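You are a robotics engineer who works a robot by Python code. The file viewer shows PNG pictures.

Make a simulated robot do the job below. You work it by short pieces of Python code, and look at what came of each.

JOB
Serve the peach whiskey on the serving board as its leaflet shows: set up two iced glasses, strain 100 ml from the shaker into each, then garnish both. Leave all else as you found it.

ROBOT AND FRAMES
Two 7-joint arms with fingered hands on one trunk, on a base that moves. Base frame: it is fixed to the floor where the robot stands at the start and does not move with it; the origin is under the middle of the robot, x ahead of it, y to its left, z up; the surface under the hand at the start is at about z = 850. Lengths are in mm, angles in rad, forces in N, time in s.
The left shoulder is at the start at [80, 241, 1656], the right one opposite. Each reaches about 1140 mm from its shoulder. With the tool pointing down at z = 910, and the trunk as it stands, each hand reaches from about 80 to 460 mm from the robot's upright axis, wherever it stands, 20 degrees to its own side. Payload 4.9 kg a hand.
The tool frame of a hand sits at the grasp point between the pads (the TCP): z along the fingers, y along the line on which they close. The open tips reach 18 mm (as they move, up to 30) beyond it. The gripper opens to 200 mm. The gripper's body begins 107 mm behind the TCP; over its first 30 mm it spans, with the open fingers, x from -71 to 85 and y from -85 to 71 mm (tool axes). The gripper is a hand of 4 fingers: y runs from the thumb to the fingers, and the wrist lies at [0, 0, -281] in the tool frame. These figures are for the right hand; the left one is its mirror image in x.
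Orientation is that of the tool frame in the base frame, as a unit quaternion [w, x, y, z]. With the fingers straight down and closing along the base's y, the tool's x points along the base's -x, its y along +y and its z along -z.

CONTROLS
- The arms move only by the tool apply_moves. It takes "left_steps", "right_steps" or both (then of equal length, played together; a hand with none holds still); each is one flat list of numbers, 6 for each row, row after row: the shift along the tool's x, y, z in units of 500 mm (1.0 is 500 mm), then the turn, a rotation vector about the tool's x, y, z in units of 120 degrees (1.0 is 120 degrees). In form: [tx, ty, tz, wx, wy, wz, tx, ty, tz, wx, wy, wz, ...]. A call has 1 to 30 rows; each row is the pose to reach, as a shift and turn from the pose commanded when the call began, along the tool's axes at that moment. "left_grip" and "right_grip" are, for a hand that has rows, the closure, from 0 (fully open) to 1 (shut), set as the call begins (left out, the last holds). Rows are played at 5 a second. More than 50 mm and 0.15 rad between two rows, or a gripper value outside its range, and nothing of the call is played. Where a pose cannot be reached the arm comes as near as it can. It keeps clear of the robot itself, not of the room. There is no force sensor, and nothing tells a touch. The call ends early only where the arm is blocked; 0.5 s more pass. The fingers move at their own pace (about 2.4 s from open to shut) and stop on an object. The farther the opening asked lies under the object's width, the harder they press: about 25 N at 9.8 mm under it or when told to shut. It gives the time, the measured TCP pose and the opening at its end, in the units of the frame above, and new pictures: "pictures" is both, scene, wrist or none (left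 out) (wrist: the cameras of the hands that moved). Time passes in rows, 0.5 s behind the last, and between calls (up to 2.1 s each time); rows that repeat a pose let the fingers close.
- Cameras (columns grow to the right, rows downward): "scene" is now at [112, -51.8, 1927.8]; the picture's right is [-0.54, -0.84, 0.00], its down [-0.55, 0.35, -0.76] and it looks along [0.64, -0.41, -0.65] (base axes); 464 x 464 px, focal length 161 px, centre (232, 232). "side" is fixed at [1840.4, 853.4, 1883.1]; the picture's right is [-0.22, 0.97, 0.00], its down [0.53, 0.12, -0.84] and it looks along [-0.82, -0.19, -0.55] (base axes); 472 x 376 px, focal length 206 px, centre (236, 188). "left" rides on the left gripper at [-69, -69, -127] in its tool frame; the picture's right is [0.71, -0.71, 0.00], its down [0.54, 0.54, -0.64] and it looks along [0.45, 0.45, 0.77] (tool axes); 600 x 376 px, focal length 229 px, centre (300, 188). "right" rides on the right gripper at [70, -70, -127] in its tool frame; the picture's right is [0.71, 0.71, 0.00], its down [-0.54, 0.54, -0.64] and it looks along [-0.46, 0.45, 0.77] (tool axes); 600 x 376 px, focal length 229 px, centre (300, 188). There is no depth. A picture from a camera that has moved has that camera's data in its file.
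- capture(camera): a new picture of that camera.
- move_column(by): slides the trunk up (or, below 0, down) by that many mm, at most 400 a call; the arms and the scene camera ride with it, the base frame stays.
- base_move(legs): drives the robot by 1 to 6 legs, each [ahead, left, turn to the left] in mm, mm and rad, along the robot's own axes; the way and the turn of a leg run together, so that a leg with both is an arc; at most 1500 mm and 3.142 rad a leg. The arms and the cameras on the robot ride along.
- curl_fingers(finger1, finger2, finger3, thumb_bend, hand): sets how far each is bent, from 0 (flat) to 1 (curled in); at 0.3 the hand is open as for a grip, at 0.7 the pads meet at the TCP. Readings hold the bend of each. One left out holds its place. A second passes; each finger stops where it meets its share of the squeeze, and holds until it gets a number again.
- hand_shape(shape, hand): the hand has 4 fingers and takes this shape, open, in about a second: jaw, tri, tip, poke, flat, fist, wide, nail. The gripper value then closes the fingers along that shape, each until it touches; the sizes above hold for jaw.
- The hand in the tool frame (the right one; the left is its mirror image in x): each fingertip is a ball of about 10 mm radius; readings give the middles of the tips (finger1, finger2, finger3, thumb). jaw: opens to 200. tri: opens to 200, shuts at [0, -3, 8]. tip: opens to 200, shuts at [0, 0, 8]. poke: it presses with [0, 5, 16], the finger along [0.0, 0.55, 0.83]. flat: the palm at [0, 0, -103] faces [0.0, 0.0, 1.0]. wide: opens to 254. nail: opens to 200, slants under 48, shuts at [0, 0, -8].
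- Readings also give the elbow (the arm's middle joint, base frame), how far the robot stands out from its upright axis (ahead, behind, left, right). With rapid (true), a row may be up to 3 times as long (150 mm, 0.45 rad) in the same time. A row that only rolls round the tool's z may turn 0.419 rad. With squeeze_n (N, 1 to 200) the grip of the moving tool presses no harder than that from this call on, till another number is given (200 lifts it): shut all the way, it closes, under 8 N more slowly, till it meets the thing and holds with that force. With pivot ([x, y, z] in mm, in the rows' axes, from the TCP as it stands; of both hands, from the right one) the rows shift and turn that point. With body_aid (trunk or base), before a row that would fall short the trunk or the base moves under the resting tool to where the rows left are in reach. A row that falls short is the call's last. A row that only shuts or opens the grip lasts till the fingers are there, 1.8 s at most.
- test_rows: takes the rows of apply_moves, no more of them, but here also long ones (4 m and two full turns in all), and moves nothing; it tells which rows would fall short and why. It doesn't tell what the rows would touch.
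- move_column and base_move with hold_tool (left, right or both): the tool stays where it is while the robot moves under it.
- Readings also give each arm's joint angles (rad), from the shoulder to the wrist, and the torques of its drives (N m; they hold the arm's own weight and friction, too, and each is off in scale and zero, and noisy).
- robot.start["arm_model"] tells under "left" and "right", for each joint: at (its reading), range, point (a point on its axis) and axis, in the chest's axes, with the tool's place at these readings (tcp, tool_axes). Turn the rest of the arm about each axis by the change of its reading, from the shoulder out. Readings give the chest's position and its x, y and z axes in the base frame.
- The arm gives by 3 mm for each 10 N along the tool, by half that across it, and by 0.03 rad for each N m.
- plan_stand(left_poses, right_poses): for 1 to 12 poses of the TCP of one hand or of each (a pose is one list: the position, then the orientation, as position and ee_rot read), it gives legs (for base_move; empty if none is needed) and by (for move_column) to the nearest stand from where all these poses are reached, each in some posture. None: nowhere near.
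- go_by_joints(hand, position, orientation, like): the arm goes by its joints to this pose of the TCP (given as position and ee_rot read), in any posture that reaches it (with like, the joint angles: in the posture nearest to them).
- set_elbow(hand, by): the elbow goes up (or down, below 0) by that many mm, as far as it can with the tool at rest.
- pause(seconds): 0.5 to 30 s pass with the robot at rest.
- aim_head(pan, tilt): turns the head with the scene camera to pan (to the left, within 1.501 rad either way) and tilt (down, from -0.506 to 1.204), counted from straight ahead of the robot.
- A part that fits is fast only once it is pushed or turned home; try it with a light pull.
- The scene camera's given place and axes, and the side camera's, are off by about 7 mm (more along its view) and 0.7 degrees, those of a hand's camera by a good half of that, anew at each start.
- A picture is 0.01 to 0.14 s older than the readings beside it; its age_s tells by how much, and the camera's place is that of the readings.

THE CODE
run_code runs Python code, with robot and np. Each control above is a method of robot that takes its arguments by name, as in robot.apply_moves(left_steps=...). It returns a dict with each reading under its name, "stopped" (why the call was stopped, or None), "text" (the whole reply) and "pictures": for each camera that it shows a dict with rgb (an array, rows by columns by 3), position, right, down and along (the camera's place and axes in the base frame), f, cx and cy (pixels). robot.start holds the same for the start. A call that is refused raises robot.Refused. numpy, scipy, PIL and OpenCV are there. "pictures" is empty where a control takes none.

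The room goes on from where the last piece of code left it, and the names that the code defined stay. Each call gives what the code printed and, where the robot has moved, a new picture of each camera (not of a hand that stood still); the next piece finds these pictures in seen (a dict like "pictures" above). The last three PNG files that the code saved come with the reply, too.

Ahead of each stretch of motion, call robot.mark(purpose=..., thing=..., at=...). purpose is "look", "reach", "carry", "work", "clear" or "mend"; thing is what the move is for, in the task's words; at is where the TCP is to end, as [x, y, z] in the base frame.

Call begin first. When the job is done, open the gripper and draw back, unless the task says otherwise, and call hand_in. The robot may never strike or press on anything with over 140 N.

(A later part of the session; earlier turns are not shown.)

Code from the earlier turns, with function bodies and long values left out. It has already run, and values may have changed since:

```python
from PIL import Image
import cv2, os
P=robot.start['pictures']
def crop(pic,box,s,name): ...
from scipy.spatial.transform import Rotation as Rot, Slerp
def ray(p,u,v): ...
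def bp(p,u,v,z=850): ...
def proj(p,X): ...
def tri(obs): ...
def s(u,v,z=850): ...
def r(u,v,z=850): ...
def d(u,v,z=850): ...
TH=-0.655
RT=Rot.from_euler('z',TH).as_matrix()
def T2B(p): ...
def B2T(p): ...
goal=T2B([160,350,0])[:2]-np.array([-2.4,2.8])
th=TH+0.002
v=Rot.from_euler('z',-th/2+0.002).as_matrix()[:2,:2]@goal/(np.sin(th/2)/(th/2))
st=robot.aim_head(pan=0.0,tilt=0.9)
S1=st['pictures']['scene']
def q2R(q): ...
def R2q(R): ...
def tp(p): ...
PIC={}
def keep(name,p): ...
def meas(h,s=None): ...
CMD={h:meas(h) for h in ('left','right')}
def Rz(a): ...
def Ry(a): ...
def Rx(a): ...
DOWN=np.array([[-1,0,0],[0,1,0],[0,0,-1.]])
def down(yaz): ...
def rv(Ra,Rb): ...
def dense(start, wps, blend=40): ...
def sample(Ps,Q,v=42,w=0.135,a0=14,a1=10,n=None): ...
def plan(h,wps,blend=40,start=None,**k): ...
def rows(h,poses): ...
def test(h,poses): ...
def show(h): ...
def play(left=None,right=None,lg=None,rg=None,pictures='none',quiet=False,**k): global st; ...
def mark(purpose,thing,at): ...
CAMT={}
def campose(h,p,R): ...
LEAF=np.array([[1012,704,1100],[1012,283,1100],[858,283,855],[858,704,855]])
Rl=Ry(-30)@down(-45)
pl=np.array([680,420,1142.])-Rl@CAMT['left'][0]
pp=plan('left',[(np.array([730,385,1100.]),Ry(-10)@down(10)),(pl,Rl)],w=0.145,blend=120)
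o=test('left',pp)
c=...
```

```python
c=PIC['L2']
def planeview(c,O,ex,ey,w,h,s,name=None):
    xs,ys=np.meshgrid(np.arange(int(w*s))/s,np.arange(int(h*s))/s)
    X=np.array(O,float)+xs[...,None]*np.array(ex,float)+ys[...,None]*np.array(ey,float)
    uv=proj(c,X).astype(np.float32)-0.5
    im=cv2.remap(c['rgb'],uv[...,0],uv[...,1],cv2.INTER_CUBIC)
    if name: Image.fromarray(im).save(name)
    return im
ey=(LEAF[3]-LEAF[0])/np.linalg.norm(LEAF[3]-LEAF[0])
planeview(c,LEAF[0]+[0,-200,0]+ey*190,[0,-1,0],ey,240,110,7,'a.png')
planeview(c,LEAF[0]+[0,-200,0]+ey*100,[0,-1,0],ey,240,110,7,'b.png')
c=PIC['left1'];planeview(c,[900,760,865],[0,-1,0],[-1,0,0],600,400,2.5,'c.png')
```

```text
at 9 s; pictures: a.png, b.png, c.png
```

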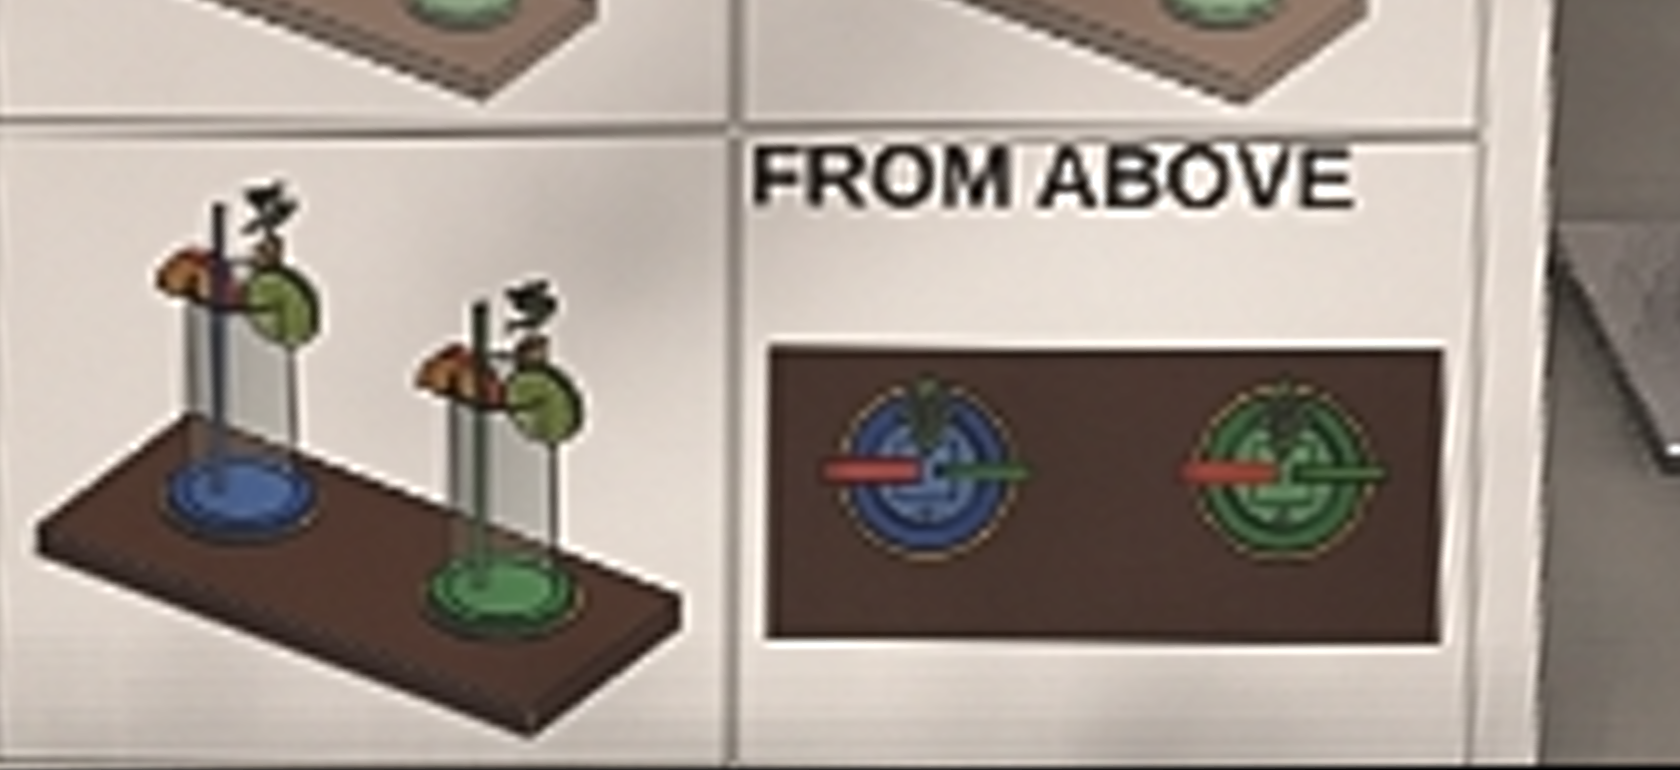

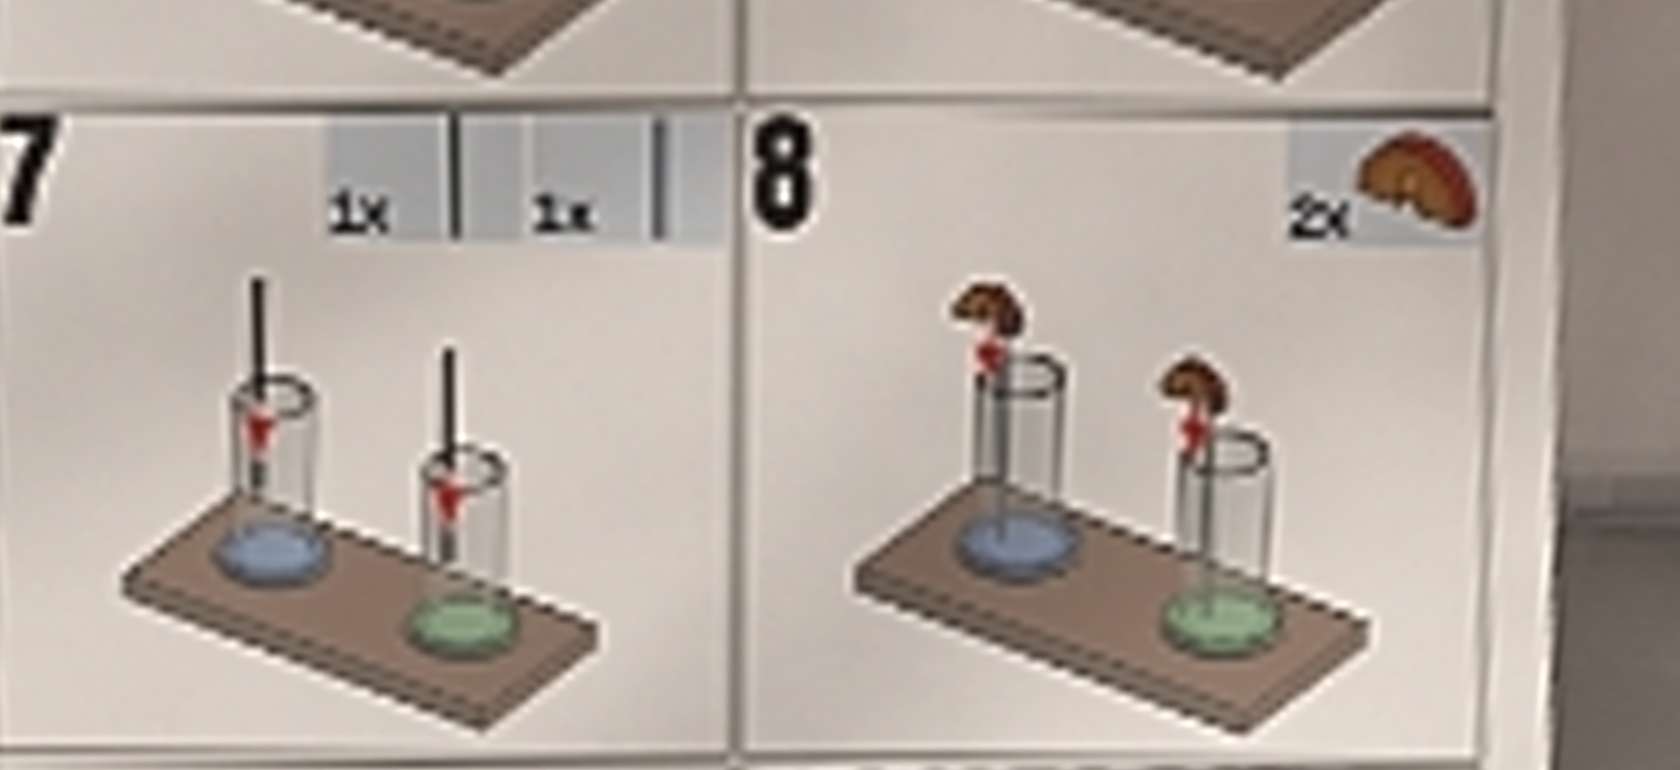

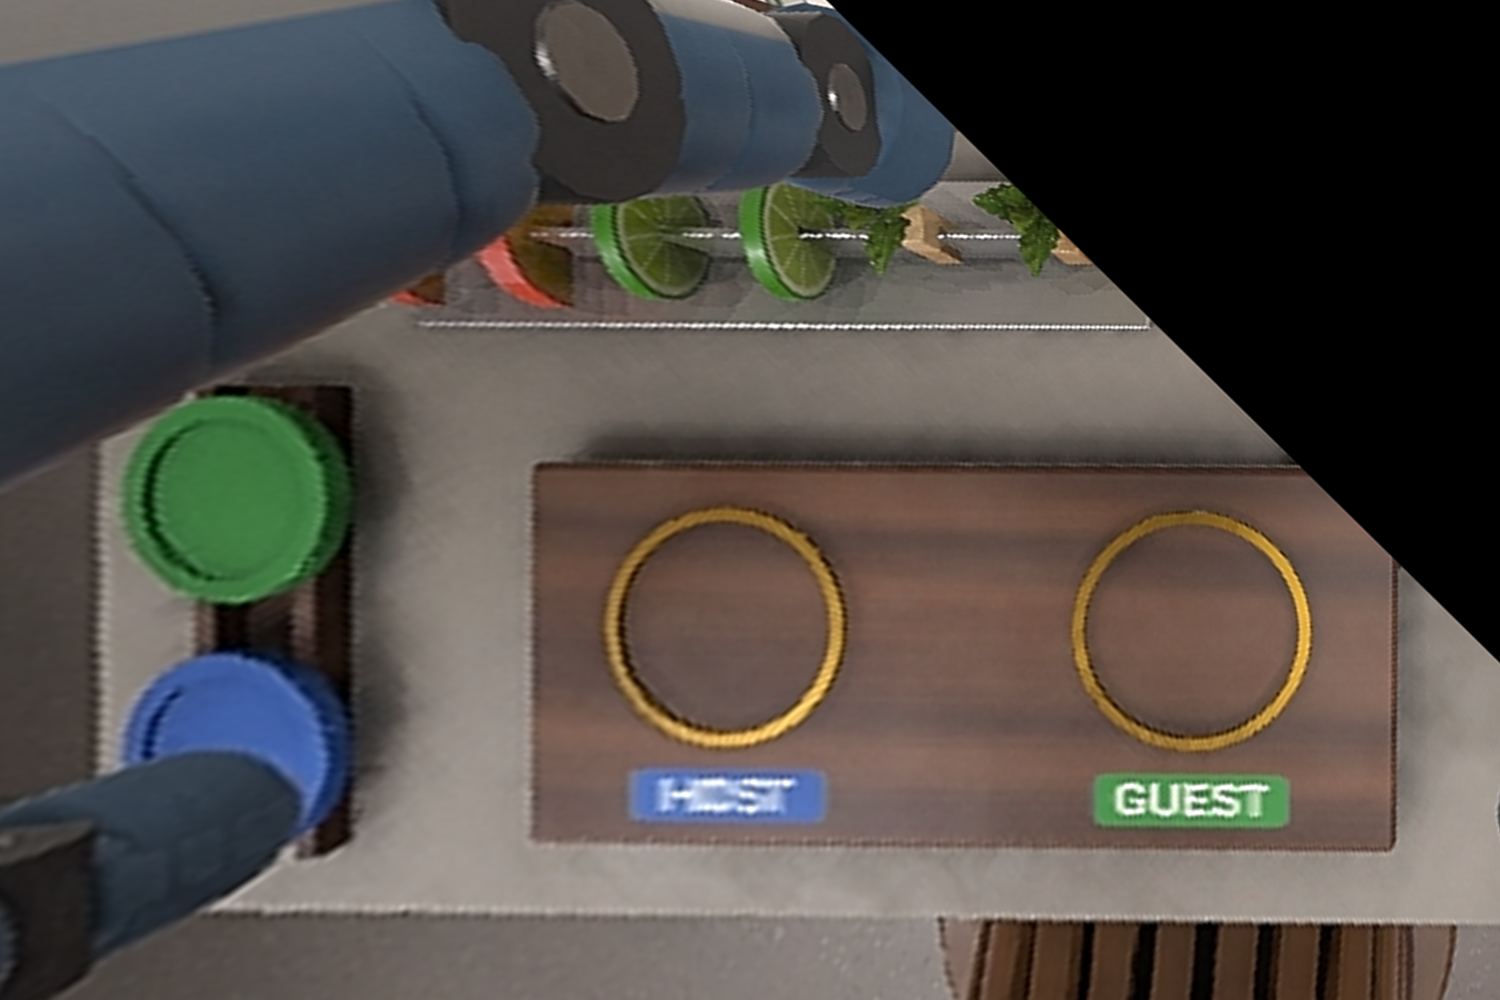

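```python
from scipy.optimize import least_squares
AM=robot.start['arm_model']
def chest(s=None):
    s=s or st
    return B2T(s['chest position']),RT.T@np.array(s['chest axes']).T
def fk(h,q,ch=None,full=False):
    m=AM[h];Rr=np.eye(3);t=np.zeros(3);pts=[]
    for i in range(7):
        a=np.array(m['axis'][i]);a=a/np.linalg.norm(a);p=np.array(m['point'][i])
        pts.append(Rr@p+t)
        Ri=Rot.from_rotvec(a*(q[i]-m['at'][i])).as_matrix()
        t=Rr@(p-Ri@p)+t;Rr=Rr@Ri
    cp,cR=ch or chest()
    p=cR@(Rr@np.array(m['tcp'])+t)+cp;R=cR@Rr@np.array(m['tool_axes']).T
    return (p,R,[cR@x+cp for x in pts]) if full else (p,R)
def ik(h,p,R,q0,ch=None,margin=0.06,wq=3):
    rg=np.array(AM[h]['range']);lo=rg[:,0]+margin;hi=rg[:,1]-margin;q0=np.clip(q0,lo+1e-4,hi-1e-4);ch=ch or chest()
    def f(q):
        a,b=fk(h,q,ch);return np.r_[a-p,Rot.from_matrix(b.T@R).as_rotvec()*300,wq*(q-q0)]
    o=least_squares(f,q0,bounds=(lo,hi),max_nfev=60)
    return o.x,np.linalg.norm(o.fun[:6])
for h in ('left','right'):
    a,b=fk(h,st[h+'_joint angles']);print(a-meas(h)[0],np.degrees(rv(b,meas(h)[1])))
cp,cR=chest();print(cp)
np.set_printoptions(precision=2)
for dz in (0,-100,-160,-220):
    ch=(cp+[0,0,dz],cR);print('dz',dz)
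    for h,p,R in [('left',[600,657,880],down(-45)),('left',[700,657,880],down(-45)),('left',[800,690,960],down(-45)),('left',[650,470,1050],down(-45)),('left',[650,284,1080],down(-45)),('left',[810,300,930],down(-90)),('right',[980,90,965],down(45)),('right',[640,73,870],down(45)),('right',[650,470,1050],down(45)),('right',[940,200,1020],down(45))]:
        q,e=ik(h,np.array(p),R,np.array([0,0.1,0,1.8,0,-1.8,0.]),ch);print(h,p,round(e,1),q,fk(h,q,ch,True)[2][3].round())
```

```text
[-4.2 -0.8  1.7] [ 0.1  0.  -0.1]
[-3.2  0.5  2. ] [-0.   0.1  0.1]
[ 165.6  347.3 1656.6]
dz 0
left [600, 657, 880] 0.0 [-0.04 -0.2   0.17  1.74  0.03 -1.55 -0.92] [ 192.  600. 1210.]
left [700, 657, 880] 0.0 [ 0.08  0.03  0.05  1.52 -0.   -1.55 -0.93] [ 292.  598. 1211.]
left [800, 690, 960] 0.0 [ 0.2   0.26 -0.05  1.42  0.01 -1.68 -0.95] [ 391.  622. 1235.]
left [650, 470, 1050] 5.4 [-0.14 -0.03 -0.15  1.99 -0.01 -1.95 -0.5 ] [ 265.  581. 1208.]
left [650, 284, 1080] 0.3 [ 0.3   0.36 -1.17  1.82  0.36 -1.95  0.2 ] [ 417.  607. 1245.]
left [810, 300, 930] 0.1 [-0.28  0.46 -0.34  1.08  0.15 -1.52 -1.  ] [ 461.  516. 1274.]
right [980, 90, 965] 0.2 [ 0.07  0.76 -0.1   0.63  0.07 -1.39 -0.78] [ 581.   93. 1362.]
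right [640, 73, 870] 0.0 [-0.02 -0.12  0.1   1.65  0.01 -1.53 -0.86] [ 230.  105. 1208.]
right [650, 470, 1050] 0.0 [-0.44  0.24 -0.33  1.69  0.08 -1.91  0.01] [ 367.  184. 1231.]
right [940, 200, 1020] 0.1 [-0.04  0.61 -0.15  1.04  0.08 -1.64 -0.61] [ 531.  130. 1313.]
dz -100
left [600, 657, 880] 0.0 [-0.04 -0.2   0.17  1.99  0.03 -1.79 -0.92] [ 192.  600. 1110.]
left [700, 657, 880] 0.0 [ 0.08  0.03  0.05  1.76 -0.   -1.79 -0.93] [ 292.  598. 1111.]
left [800, 690, 960] 0.0 [ 0.22  0.29 -0.07  1.63  0.02 -1.92 -0.94] [ 403.  626. 1140.]
left [650, 470, 1050] 0.2 [ 1.58 -0.68 -1.47  2.15 -0.74 -1.95 -1.26] [ 286.  313. 1207.]
left [650, 284, 1080] 0.1 [ 0.36  0.76 -1.42  1.96  0.82 -1.95  0.59] [ 544.  665. 1235.]
left [810, 300, 930] 0.0 [-0.24  0.46 -0.37  1.33  0.16 -1.76 -0.98] [ 463.  524. 1173.]
right [980, 90, 965] 0.1 [ 0.1   0.71 -0.13  0.97  0.09 -1.67 -0.77] [ 565.   86. 1244.]
right [640, 73, 870] 0.0 [-0.02 -0.12  0.11  1.9   0.01 -1.77 -0.86] [ 229.  104. 1108.]
right [650, 470, 1050] 0.1 [ 0.21  0.65 -1.29  1.84  0.68 -1.95  0.53] [ 527.   93. 1209.]
right [940, 200, 1020] 0.1 [-0.02  0.63 -0.16  1.24  0.1  -1.87 -0.59] [ 540.  126. 1220.]
dz -160
left [600, 657, 880] 0.0 [-0.02 -0.17  0.17  2.11  0.03 -1.94 -0.93] [ 205.  599. 1049.]
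left [700, 657, 880] 0.0 [ 0.1   0.05  0.04  1.88 -0.   -1.93 -0.93] [ 304.  600. 1052.]
left [800, 690, 960] 0.2 [ 0.95  0.54 -1.07  1.72  0.5  -1.95 -0.53] [ 411.  771. 1122.]
left [650, 470, 1050] 0.2 [ 1.67 -0.85 -1.53  2.21 -0.94 -1.95 -1.43] [ 315.  262. 1201.]
left [650, 284, 1080] 0.1 [ 0.33  0.92 -1.42  2.01  1.   -1.95  0.72] [ 590.  673. 1229.]
left [810, 300, 930] 0.0 [-0.22  0.49 -0.38  1.44  0.18 -1.89 -0.96] [ 473.  525. 1119.]
right [980, 90, 965] 0.1 [ 0.11  0.72 -0.14  1.09  0.1  -1.81 -0.76] [ 569.   83. 1189.]
right [640, 73, 870] 0.0 [-0.01 -0.1   0.1   2.02  0.01 -1.92 -0.86] [ 239.  105. 1048.]
right [650, 470, 1050] 0.1 [ 0.21  0.83 -1.35  1.9   0.89 -1.95  0.69] [ 582.   81. 1203.]
right [940, 200, 1020] 0.1 [ 0.2   0.72 -0.54  1.32  0.37 -1.95 -0.41] [ 564.   69. 1185.]
dz -220
left [600, 657, 880] 0.2 [-1.36 -0.53  1.18  2.22  0.52 -1.95 -0.35] [ 231.  805. 1042.]
left [700, 657, 880] 33.6 [ 0.    0.03  0.13  2.   -0.01 -1.95 -0.93] [295. 597. 991.]
left [800, 690, 960] 0.1 [ 1.02  0.75 -1.25  1.79  0.76 -1.95 -0.33] [ 433.  839. 1117.]
left [650, 470, 1050] 0.2 [ 1.73 -1.   -1.6   2.26 -1.13 -1.95 -1.55] [ 342.  227. 1195.]
left [650, 284, 1080] 0.1 [ 0.31  1.06 -1.39  2.05  1.17 -1.95  0.82] [ 625.  675. 1224.]
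left [810, 300, 930] 0.1 [ 0.06  0.63 -0.81  1.52  0.48 -1.95 -0.74] [ 528.  580. 1093.]
right [980, 90, 965] 0.1 [ 0.12  0.76 -0.15  1.18  0.11 -1.93 -0.75] [ 579.   79. 1140.]
right [640, 73, 870] 0.2 [-1.52 -0.47  1.29  2.13  0.49 -1.95 -0.33] [ 274.  -84. 1033.]
right [650, 470, 1050] 0.1 [ 0.2   0.99 -1.35  1.94  1.07 -1.95  0.81] [ 622.   78. 1197.]
right [940, 200, 1020] 0.1 [ 0.39  0.9  -0.89  1.38  0.71 -1.95 -0.2 ] [ 595.    5. 1178.]
at 9 s; pictures: none, as the robot has not moved
```

```python
np.set_printoptions(precision=1)
p=np.array([665,610,1020.]);Rl=Ry(-10)@down(-45)
pp=plan('left',[(p,Rl)]);o=test('left',pp);print(len(pp))
def view(name,box=None,s=2.5,out='a.png',rot=True):
    im=Image.fromarray(PIC[name]['rgb'])
    if box: im=im.crop(box)
    im=im.resize((int(im.width*s),int(im.height*s)),Image.LANCZOS)
    (im.rotate(180) if rot else im).save(out)
if 'every row' in o['text']:
    mark('reach','blue coaster',p)
    play(left=pp,pictures='both')
    keep('L3',st['pictures']['left']);keep('S3',st['pictures']['scene'])
    view('L3',(140,0,460,300),4.5)
```

```text
every row is in reach
left fingertips at the last pose, as now bent (base frame): [[792.0, 64.0, 998.0], [914.0, -29.0, 1025.0], [1009.0, 94.0, 1025.0], [887.0, 188.0, 998.0]]
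9
left at [ 664.2  611.3 1018.1] err [-0.8  1.3 -1.9] rot err(deg) [ 0.3  0.1 -0.1] open 199.8 jaw q [0.03, -0.16, 0.01, 2.05, 0.01, -1.71, -0.84] elbow [ 206.2  591.3 1207.6] t 12.0
at 12 s; pictures: scene, left, side, a.png
```

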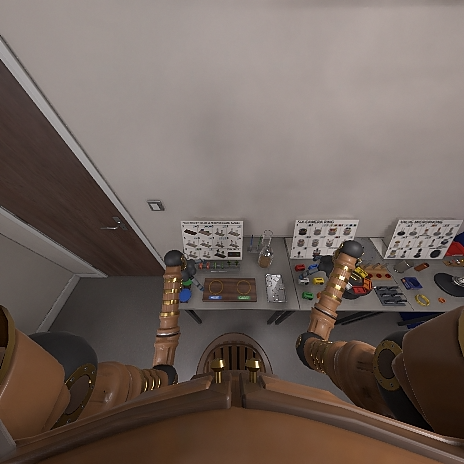

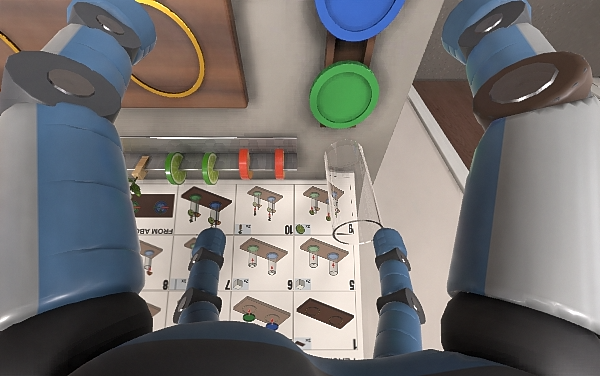

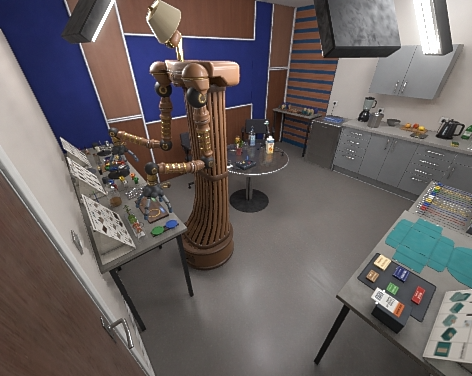

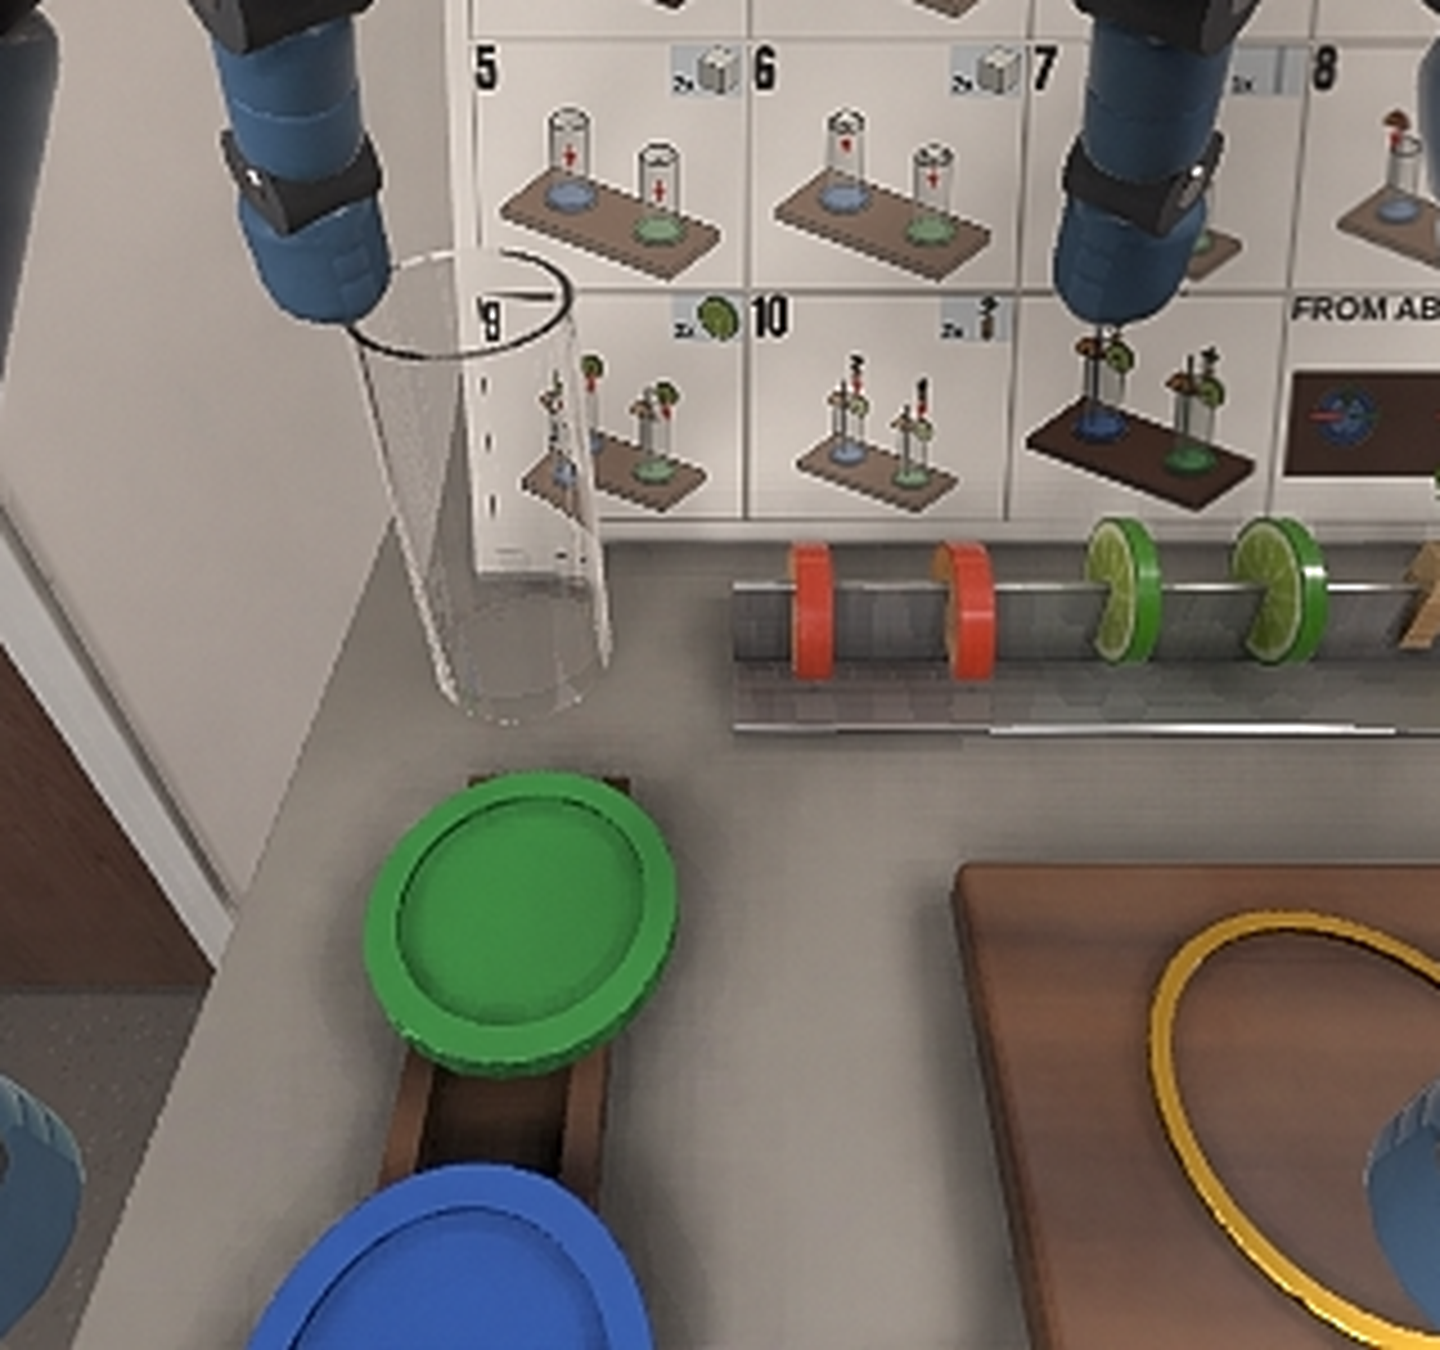

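```python
from PIL import ImageDraw
def zoom(name,box,s,out=None,pts=(),lines=(),step=10,gain=None,c=None):
    c=c or PIC[name]
    im=Image.fromarray(c['rgb']).crop(box);im=im.resize((int(im.width*s),int(im.height*s)),Image.BICUBIC)
    if gain:
        a=np.array(im).astype(float);a=(a-a.mean())*gain+128;im=Image.fromarray(a.clip(0,255).astype(np.uint8))
    d=ImageDraw.Draw(im)
    for u in range(-(-box[0]//step)*step,box[2],step):
        d.line([((u-box[0])*s,0),((u-box[0])*s,8)],fill='yellow');d.text(((u-box[0])*s+2,8),str(u),fill='yellow')
    for v in range(-(-box[1]//step)*step,box[3],step):
        d.line([(0,(v-box[1])*s),(8,(v-box[1])*s)],fill='yellow');d.text((10,(v-box[1])*s-5),str(v),fill='yellow')
    for X in pts:
        u,v=(proj(c,X)-box[:2])*s;d.line([(u-6,v),(u+6,v)],fill='magenta');d.line([(u,v-6),(u,v+6)],fill='magenta')
    for L in lines:
        for u,v in (proj(c,L)-box[:2])*s: d.ellipse([u-1,v-1,u+1,v+1],fill='cyan')
    if out: im.save(out)
    return im
def circ(c,r,n=48): t=np.arange(n)*2*np.pi/n;return np.array(c,float)+r*np.stack([np.cos(t),np.sin(t),0*t],1)
zoom('left1',(110,0,430,250),5,'a.png')
zoom('L3',(110,0,430,250),5,'b.png')
zoom('right0',(200,150,400,330),7,'c.png')
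```

```text
at 12 s; pictures: a.png, b.png, c.png
```

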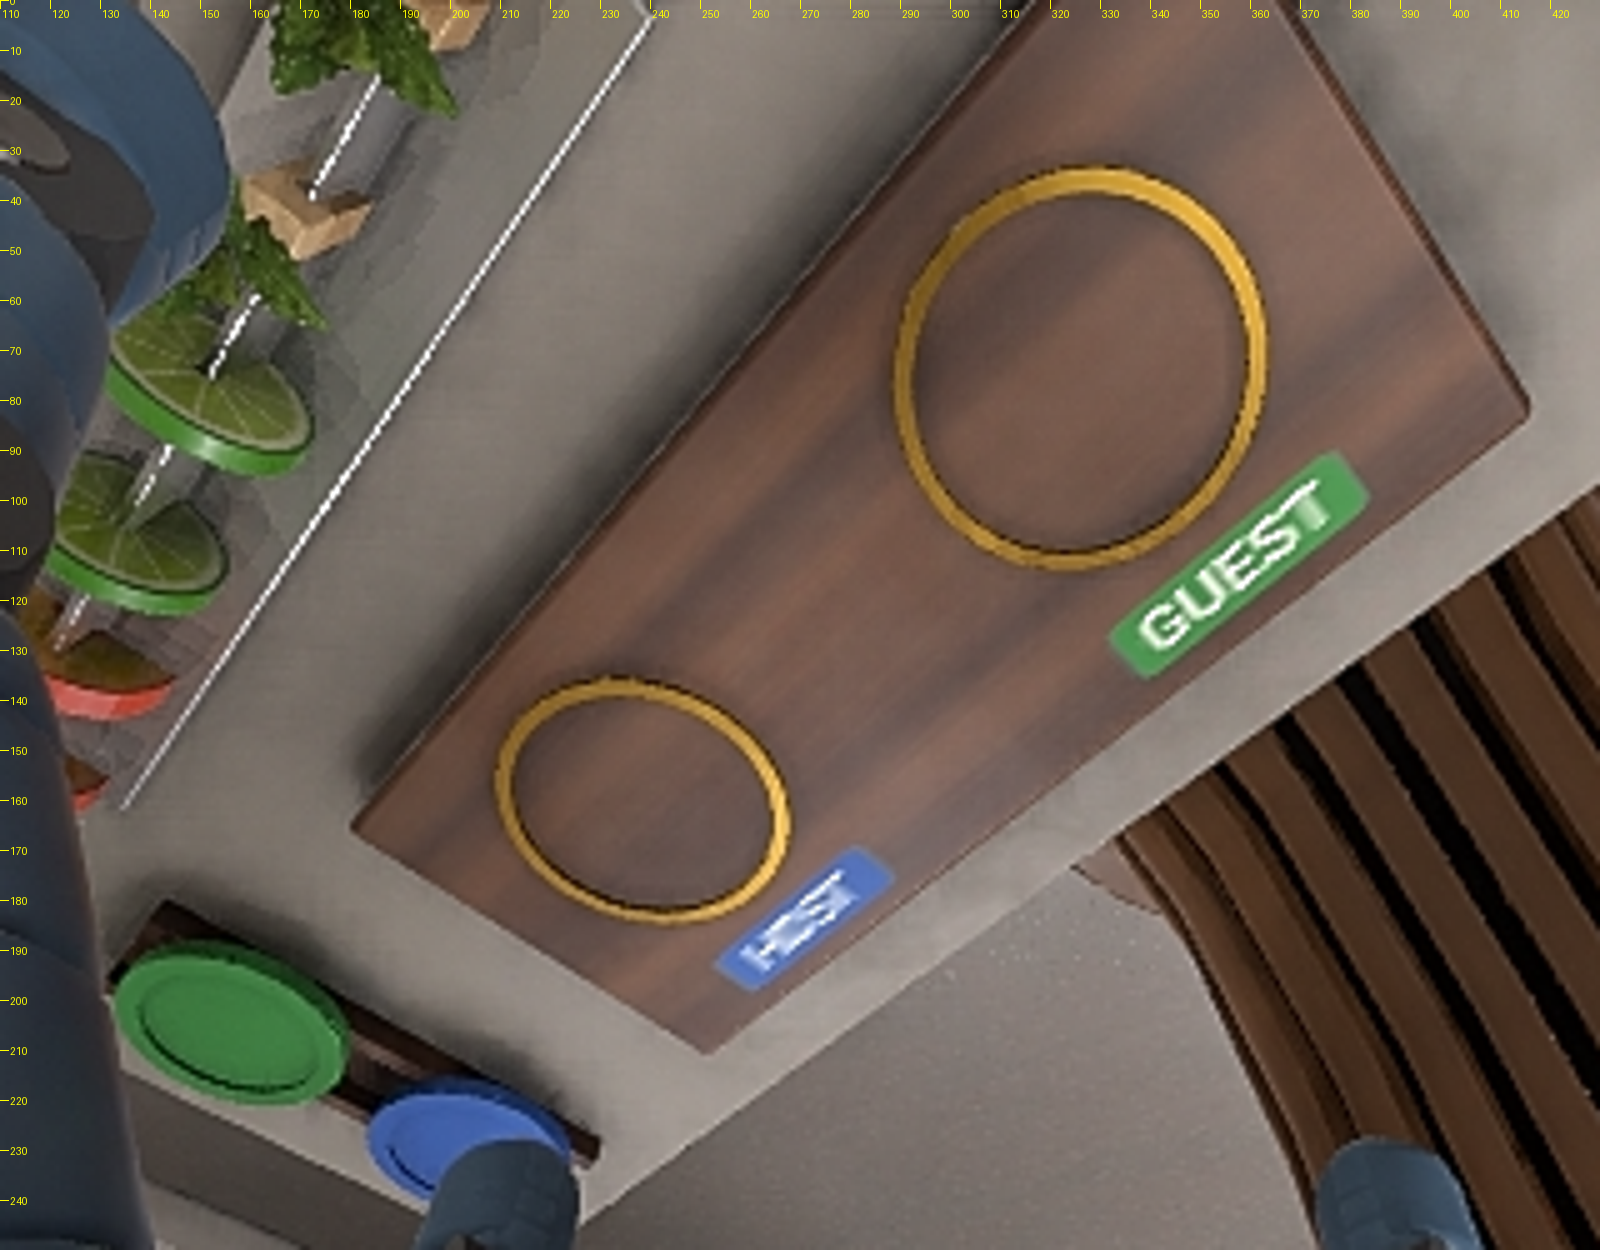

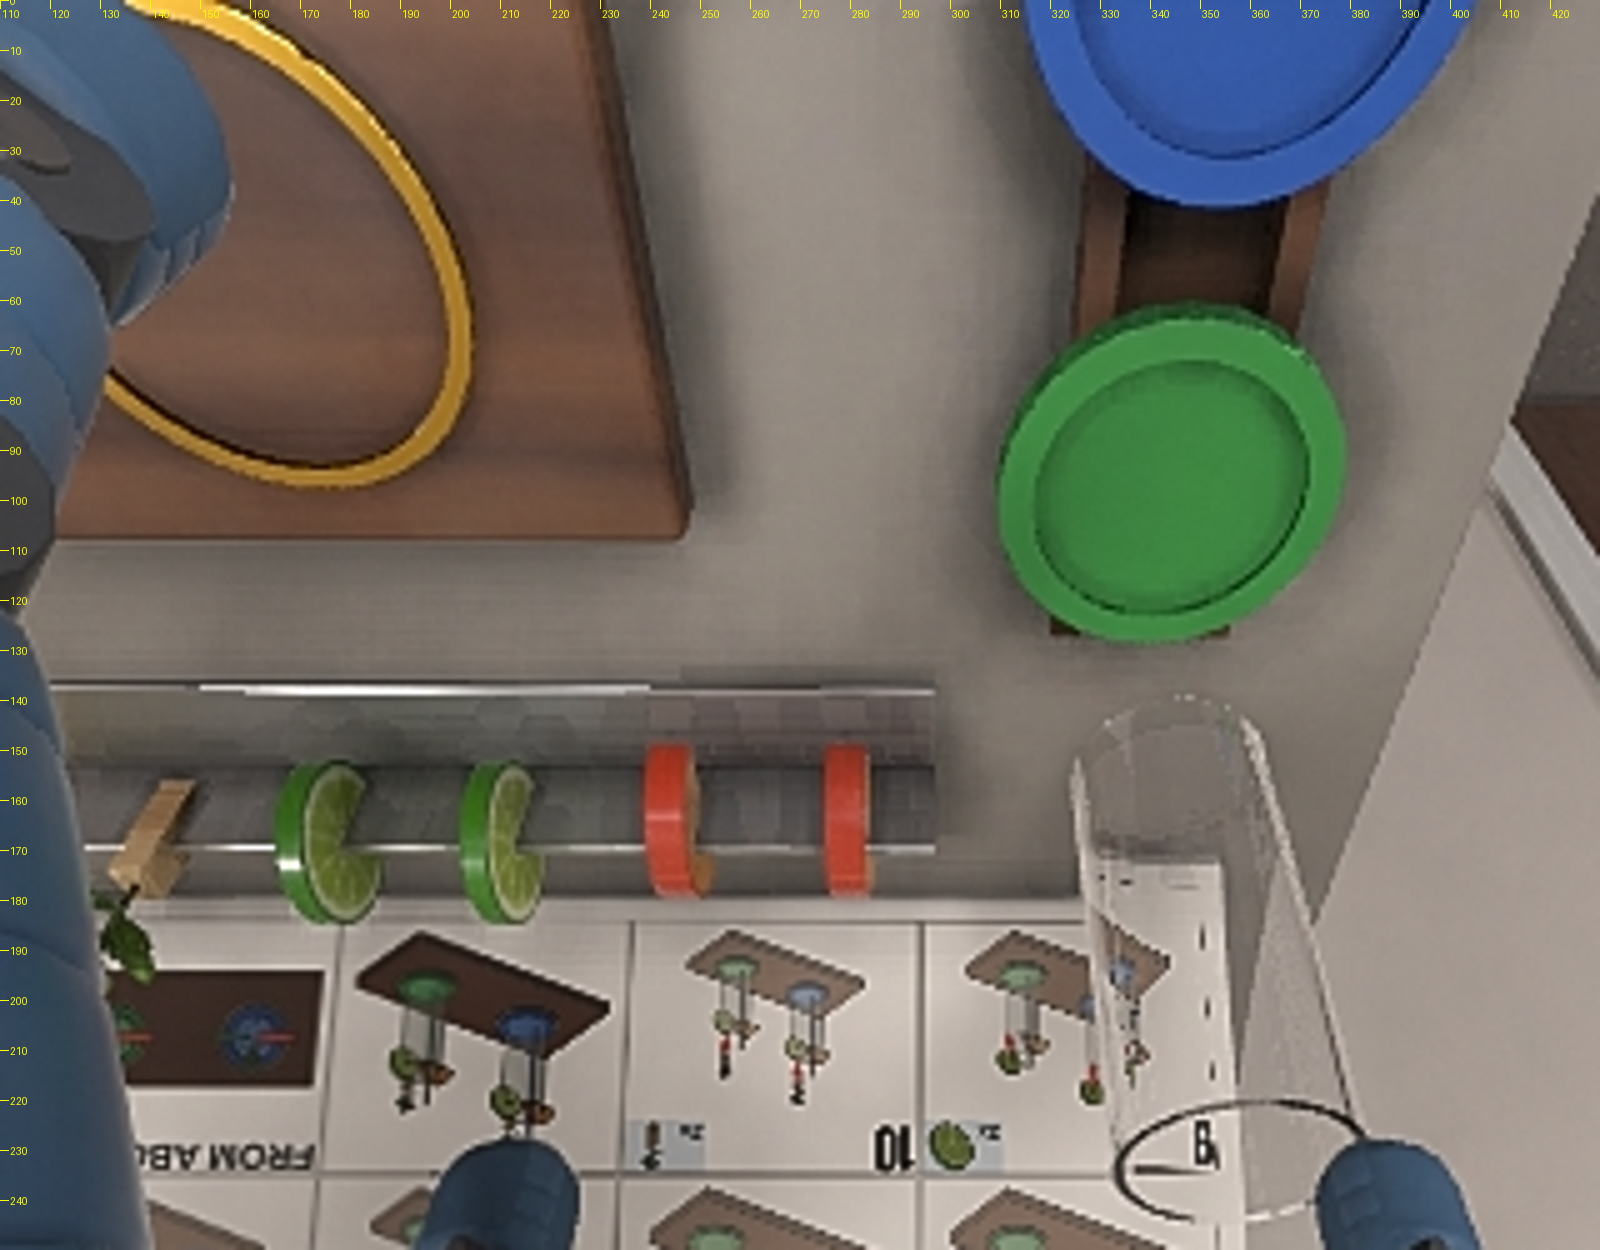

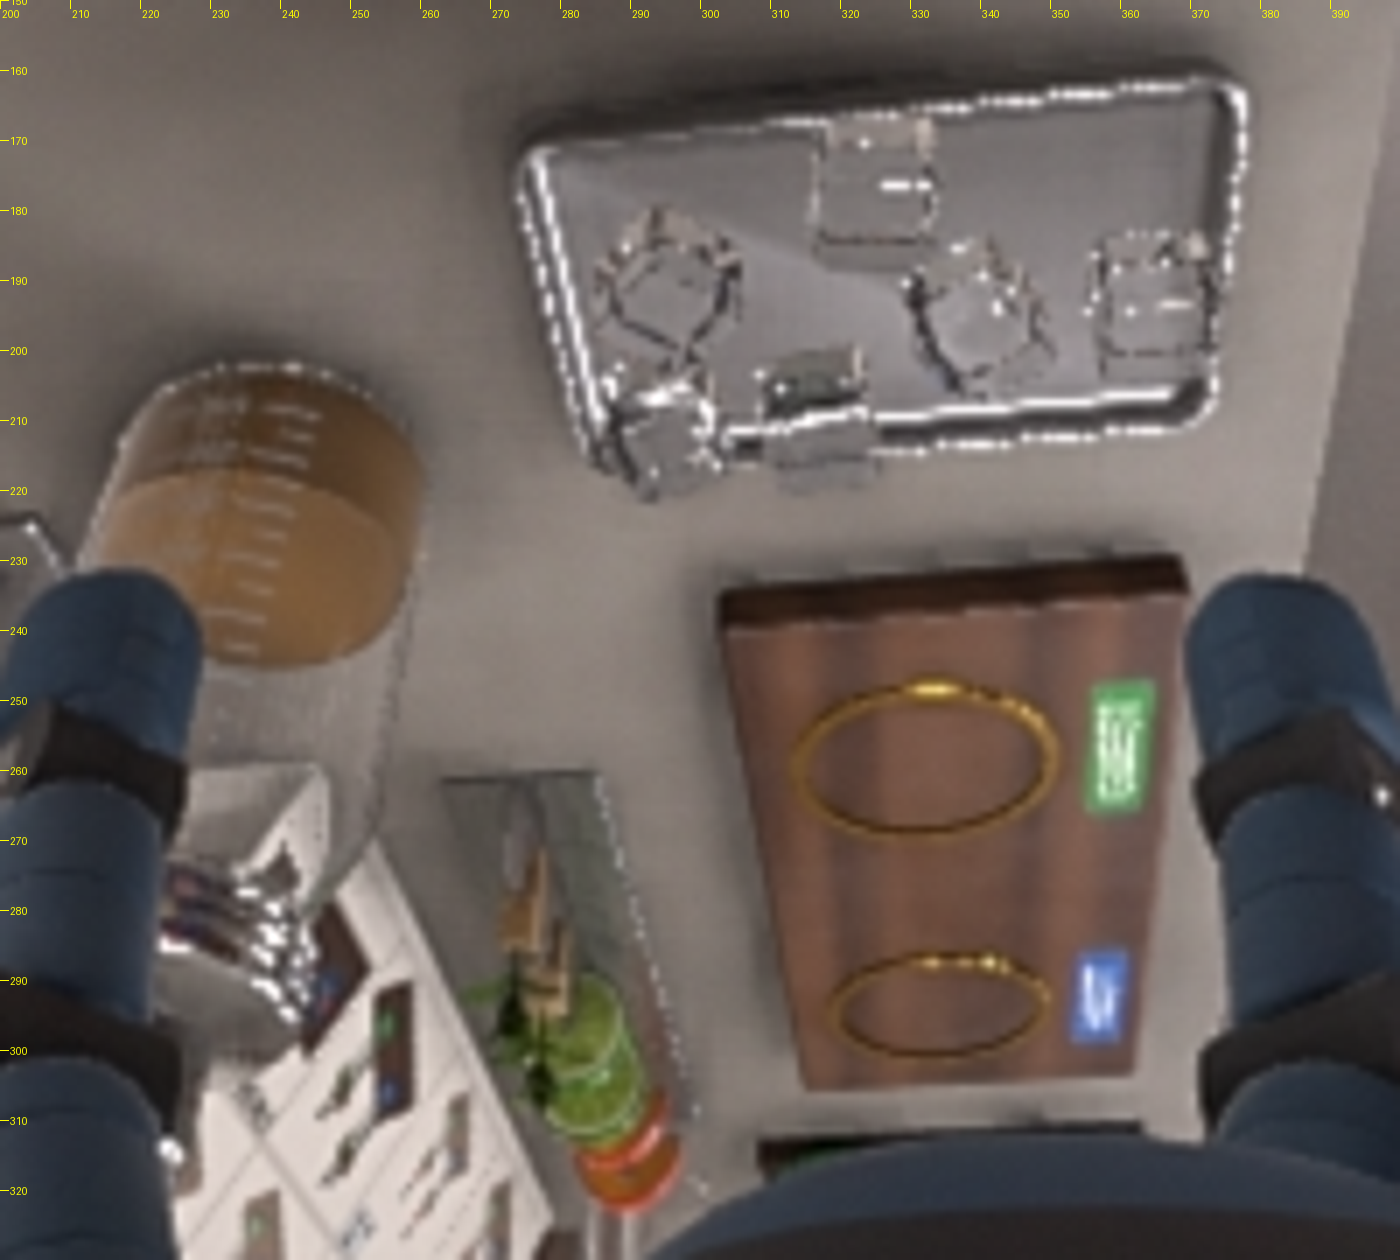

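```python
from scipy.ndimage import map_coordinates, gaussian_filter
MOUNT={'left':np.zeros(6),'right':np.zeros(6)};PN={}
def hand_of(n): return 'left' if n[0] in 'Ll' else 'right' if n[0] in 'Rr' else None
def cam(n,M=None,N=None):
    c=PIC[n];h=hand_of(n)
    if h is None: return c
    d=(M or MOUNT)[h]+(PN if N is None else N).get(n,np.zeros(6))
    A=np.stack([c['right'],c['down'],c['along']],1);B=A@Rot.from_rotvec(d[3:]/1000).as_matrix()
    o=dict(c);o.update(position=c['position']+A@d[:3],right=B[:,0],down=B[:,1],along=B[:,2]);return o
V={}   # model values
OBS=[] # (picture, kind, fn, data, sigma)
def oP(n,fn,u,v,s=0.5): OBS.append((n,'p',fn,np.array([u,v],float),s))
def oC(n,fn,uv,s=0.5): OBS.append((n,'c',fn,np.array(uv,float),s*np.sqrt(max(1,len(uv)/6))))
def oL(n,fn,uv,s=0.5): OBS.append((n,'l',fn,np.array(uv,float),s*np.sqrt(max(1,len(uv)/2))))
PAIRS=[];PRI={}
def rays(c,uv):
    uv=np.atleast_2d(uv);return c['along']+np.outer((uv[:,0]-c['cx'])/c['f'],c['right'])+np.outer((uv[:,1]-c['cy'])/c['f'],c['down'])
def res1(c,kind,g,dat):
    if kind=='p': return proj(c,g)-dat
    if kind=='l':
        a,b=proj(c,np.array(g,float));n=np.array([a[1]-b[1],b[0]-a[0]]);return (dat-a)@n/np.linalg.norm(n)
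    x,y,z,r=g;d=rays(c,dat);X=c['position']+d*((z-c['position'][2])/d[:,2])[:,None]
    e=X[:,:2]-[x,y];e/=np.linalg.norm(e,axis=1)[:,None]
    Y=np.c_[np.array([x,y])+r*e,np.full(len(e),z)];a=proj(c,Y);t=proj(c,Y+np.c_[-e[:,1],e[:,0],0*e[:,0]]*0.1)-a
    t/=np.linalg.norm(t,axis=1)[:,None];q=dat-a;return q[:,0]*t[:,1]-q[:,1]*t[:,0]
def solve(verbose=True,keys=None):
    ks=list(V);pics=sorted({o[0] for o in OBS}|{p for a in PAIRS for p in a[:2]})
    def un(x):
        v=dict(zip(ks,x));i=len(ks);M={'left':x[i:i+6],'right':x[i+6:i+12]};i+=12
        return v,M,{p:x[i+6*j:i+6*j+6] for j,p in enumerate(pics)}
    def f(x,rep=False):
        v,M,N=un(x);C={p:cam(p,M,N) for p in pics};r=[]
        for n,kind,fn,dat,s in OBS:
            e=res1(C[n],kind,fn(v),dat);r.append(e/s)
            if rep and np.sqrt(np.mean(e**2))>0.9: print('  resid',n,kind,np.round(np.atleast_2d(dat)[0],1),np.round(np.sqrt(np.mean(e**2)),2))
        for a,b,ua,ub in PAIRS:
            da=rays(C[a],ua);db=rays(C[b],ub);t=C[b]['position']-C[a]['position'];nn=np.cross(da,t);nn/=np.linalg.norm(nn,axis=1)[:,None]
            r.append((db*nn).sum(1)*229/0.6/np.sqrt(max(1,len(ua)/8)))
        for h in M: r.append(M[h]/[2.5,2.5,3,4.5,4.5,4.5])
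        for p in N: r.append(N[p]/[.5,.5,.5,1.5,1.5,1.5])
        r.append([(v[k]-m)/s for k,(m,s) in PRI.items()])
        return np.concatenate(r)
    x0=np.r_[[V[k] for k in ks],MOUNT['left'],MOUNT['right'],np.concatenate([PN.get(p,np.zeros(6)) for p in pics])]
    o=least_squares(f,x0,loss='soft_l1',f_scale=2,x_scale=1.0,max_nfev=30)
    v,M,N=un(o.x);V.update(v);MOUNT.update(M);PN.update(N)
    sd=np.sqrt(np.diag(np.linalg.pinv(o.jac.T@o.jac)))
    if verbose:
        f(o.x,True);print('cost',round(o.cost,1),'mount',MOUNT,'sd',sd[len(ks):len(ks)+12])
        print('  '.join(f'{k}={V[k]:.1f}±{s:.1f}' for k,s in zip(ks,sd) if keys is None or any(k.startswith(a) for a in keys)))
def snap(n,pts,chan,mode='ridge',w=3,thr=0):
    c=cam(n);a=proj(c,pts);t=np.roll(a,-1,0)-np.roll(a,1,0);t/=np.linalg.norm(t,axis=1)[:,None];nr=np.c_[t[:,1],-t[:,0]]
    if ((a-a.mean(0))*nr).sum()<0: nr=-nr
    I=gaussian_filter(chan(c['rgb'].astype(float)),0.6);s=np.arange(-w,w+.01,.1);out=[]
    for p,q in zip(a,nr):
        if not(2<p[0]<597 and 2<p[1]<373): continue
        L=p+s[:,None]*q;y=map_coordinates(I,[L[:,1]-.5,L[:,0]-.5],order=3,mode='nearest')
        y={'ridge':y-y.min(),'out':-np.gradient(y)*10,'in':np.gradient(y)*10}[mode];i=np.argmax(y)
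        if 2<i<len(s)-3 and y[i]>thr: out.append(L[i])
    return np.array(out)
yel=lambda a:(a[...,0]+a[...,1])/2-a[...,2]
grn=lambda a:a[...,1]-(a[...,0]+a[...,2])/2
blu=lambda a:a[...,2]-(a[...,0]+a[...,1])/2
lum=lambda a:a.mean(-1)
V.update(zt=850,zb=866,bx=640,by=375,bl=170,bw=75,ba=0,rLx=650,rLy=468,rRx=650,rRy=284,rr=45,rz=868,kx=770,ky=594,kz=853)
PRI['zt']=(850,3)
def bcor(v,sx,sy,z): return np.array([v['bx'],v['by'],0])+Rz(v['ba'])@[sx*v['bw'],sy*v['bl'],0]+[0,0,v[z]]
for n,sx,sy,z,u,w in [('left1',1,1,'zb',180,165.4),('left1',-1,1,'zb',251.4,211),('left1',-1,-1,'zb',415.2,84),('L3',1,1,'zb',246.4,108),('L3',1,1,'zt',248.6,102),('right0',1,-1,'zb',303.1,240),('right0',-1,-1,'zb',369.7,234.6),('right0',1,1,'zb',315.1,305.7),('right0',-1,1,'zb',361.9,303.6),('right0',1,-1,'zt',302.9,234.6),('right0',-1,-1,'zt',368.6,229.3)]:
    oP(n,lambda v,a=(sx,sy,z):bcor(v,*a),u,w,0.7)
for n,u,w in [('left1',134.4,162),('L3',297,138.4)]: oP(n,lambda v:[v['kx'],v['ky'],v['kz']],u,w,0.7)
sift=cv2.SIFT_create()
def match(a,b,ma,mb):
    F=[]
    for n,m in ((a,ma),(b,mb)):
        g=cv2.resize(cv2.cvtColor(PIC[n]['rgb'],cv2.COLOR_RGB2GRAY),None,fx=3,fy=3,interpolation=cv2.INTER_CUBIC);M=np.zeros_like(g);M[m[1]*3:m[3]*3,m[0]*3:m[2]*3]=255
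        k,d=sift.detectAndCompute(g,M);F.append((np.array([(np.array(x.pt)+.25)/3 for x in k]),d))
    mm=[x for x,y in cv2.BFMatcher().knnMatch(F[0][1],F[1][1],k=2) if x.distance<0.85*y.distance]
    ua=F[0][0][[x.queryIdx for x in mm]];ub=F[1][0][[x.trainIdx for x in mm]]
    H,ok=cv2.findHomography(ua,ub,cv2.RANSAC,0.7);ok=ok.ravel()>0;print(a,b,ok.sum());return a,b,ua[ok],ub[ok]
PAIRS.append(match('L2','L3',(190,0,460,250),(135,182,330,320)))
for k in ('rLx','rLy','rRx','rRy','rr','rz'): PRI[k]=(V[k],50)
solve()
for n,k in [('left1','L'),('left1','R'),('L3','L'),('right0','L'),('right0','R')]:
    uv=snap(n,circ([V['r'+k+'x'],V['r'+k+'y'],V['rz']],V['rr']),yel,w=7 if n!='right0' else 4,thr=15);print(n,k,len(uv))
    oC(n,lambda v,k=k:(v['r'+k+'x'],v['r'+k+'y'],v['rz'],v['rr']),uv)
solve()
```

```text
L2 L3 127
cost 6.5 mount {'left': array([ 0.4,  2.7,  9. , -2.7,  1.4, -0.6]), 'right': array([ 0.8, -1.7, -0.3,  3.9,  0.8,  0.3])} sd [1.6 1.8 2.2 3.7 3.5 3.1 2.  2.3 2.8 3.5 3.3 3.9]
zt=851.3±2.2  zb=866.4±2.3  bx=632.0±1.0  by=378.5±0.9  bl=167.8±1.1  bw=73.4±0.6  ba=-0.6±0.2  rLx=650.0±50.0  rLy=468.0±50.0  rRx=650.0±50.0  rRy=284.0±50.0  rr=45.0±50.0  rz=868.0±50.0  kx=764.4±1.4  ky=607.2±1.5  kz=851.9±2.8
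left1 L 48
left1 R 35
L3 L 34
right0 L 22
right0 R 29
cost 9.0 mount {'left': array([ 1. ,  2.4, 10. , -3.3,  0.3, -1.7]), 'right': array([ 0.4, -1.3, -0.4,  3.7,  0.7, -0. ])} sd [1.3 1.7 2.  3.6 3.2 2.9 1.9 2.2 2.8 3.2 3.2 3.7]
zt=851.5±2.1  zb=866.5±2.2  bx=632.1±0.9  by=378.9±0.9  bl=167.6±1.0  bw=73.5±0.6  ba=-0.5±0.2  rLx=644.6±0.8  rLy=467.7±0.7  rRx=643.6±0.9  rRy=288.2±1.1  rr=43.5±0.3  rz=871.9±2.1  kx=763.9±1.3  ky=607.4±1.4  kz=852.2±2.7
at 12 s; pictures: none, as the robot has not moved
```

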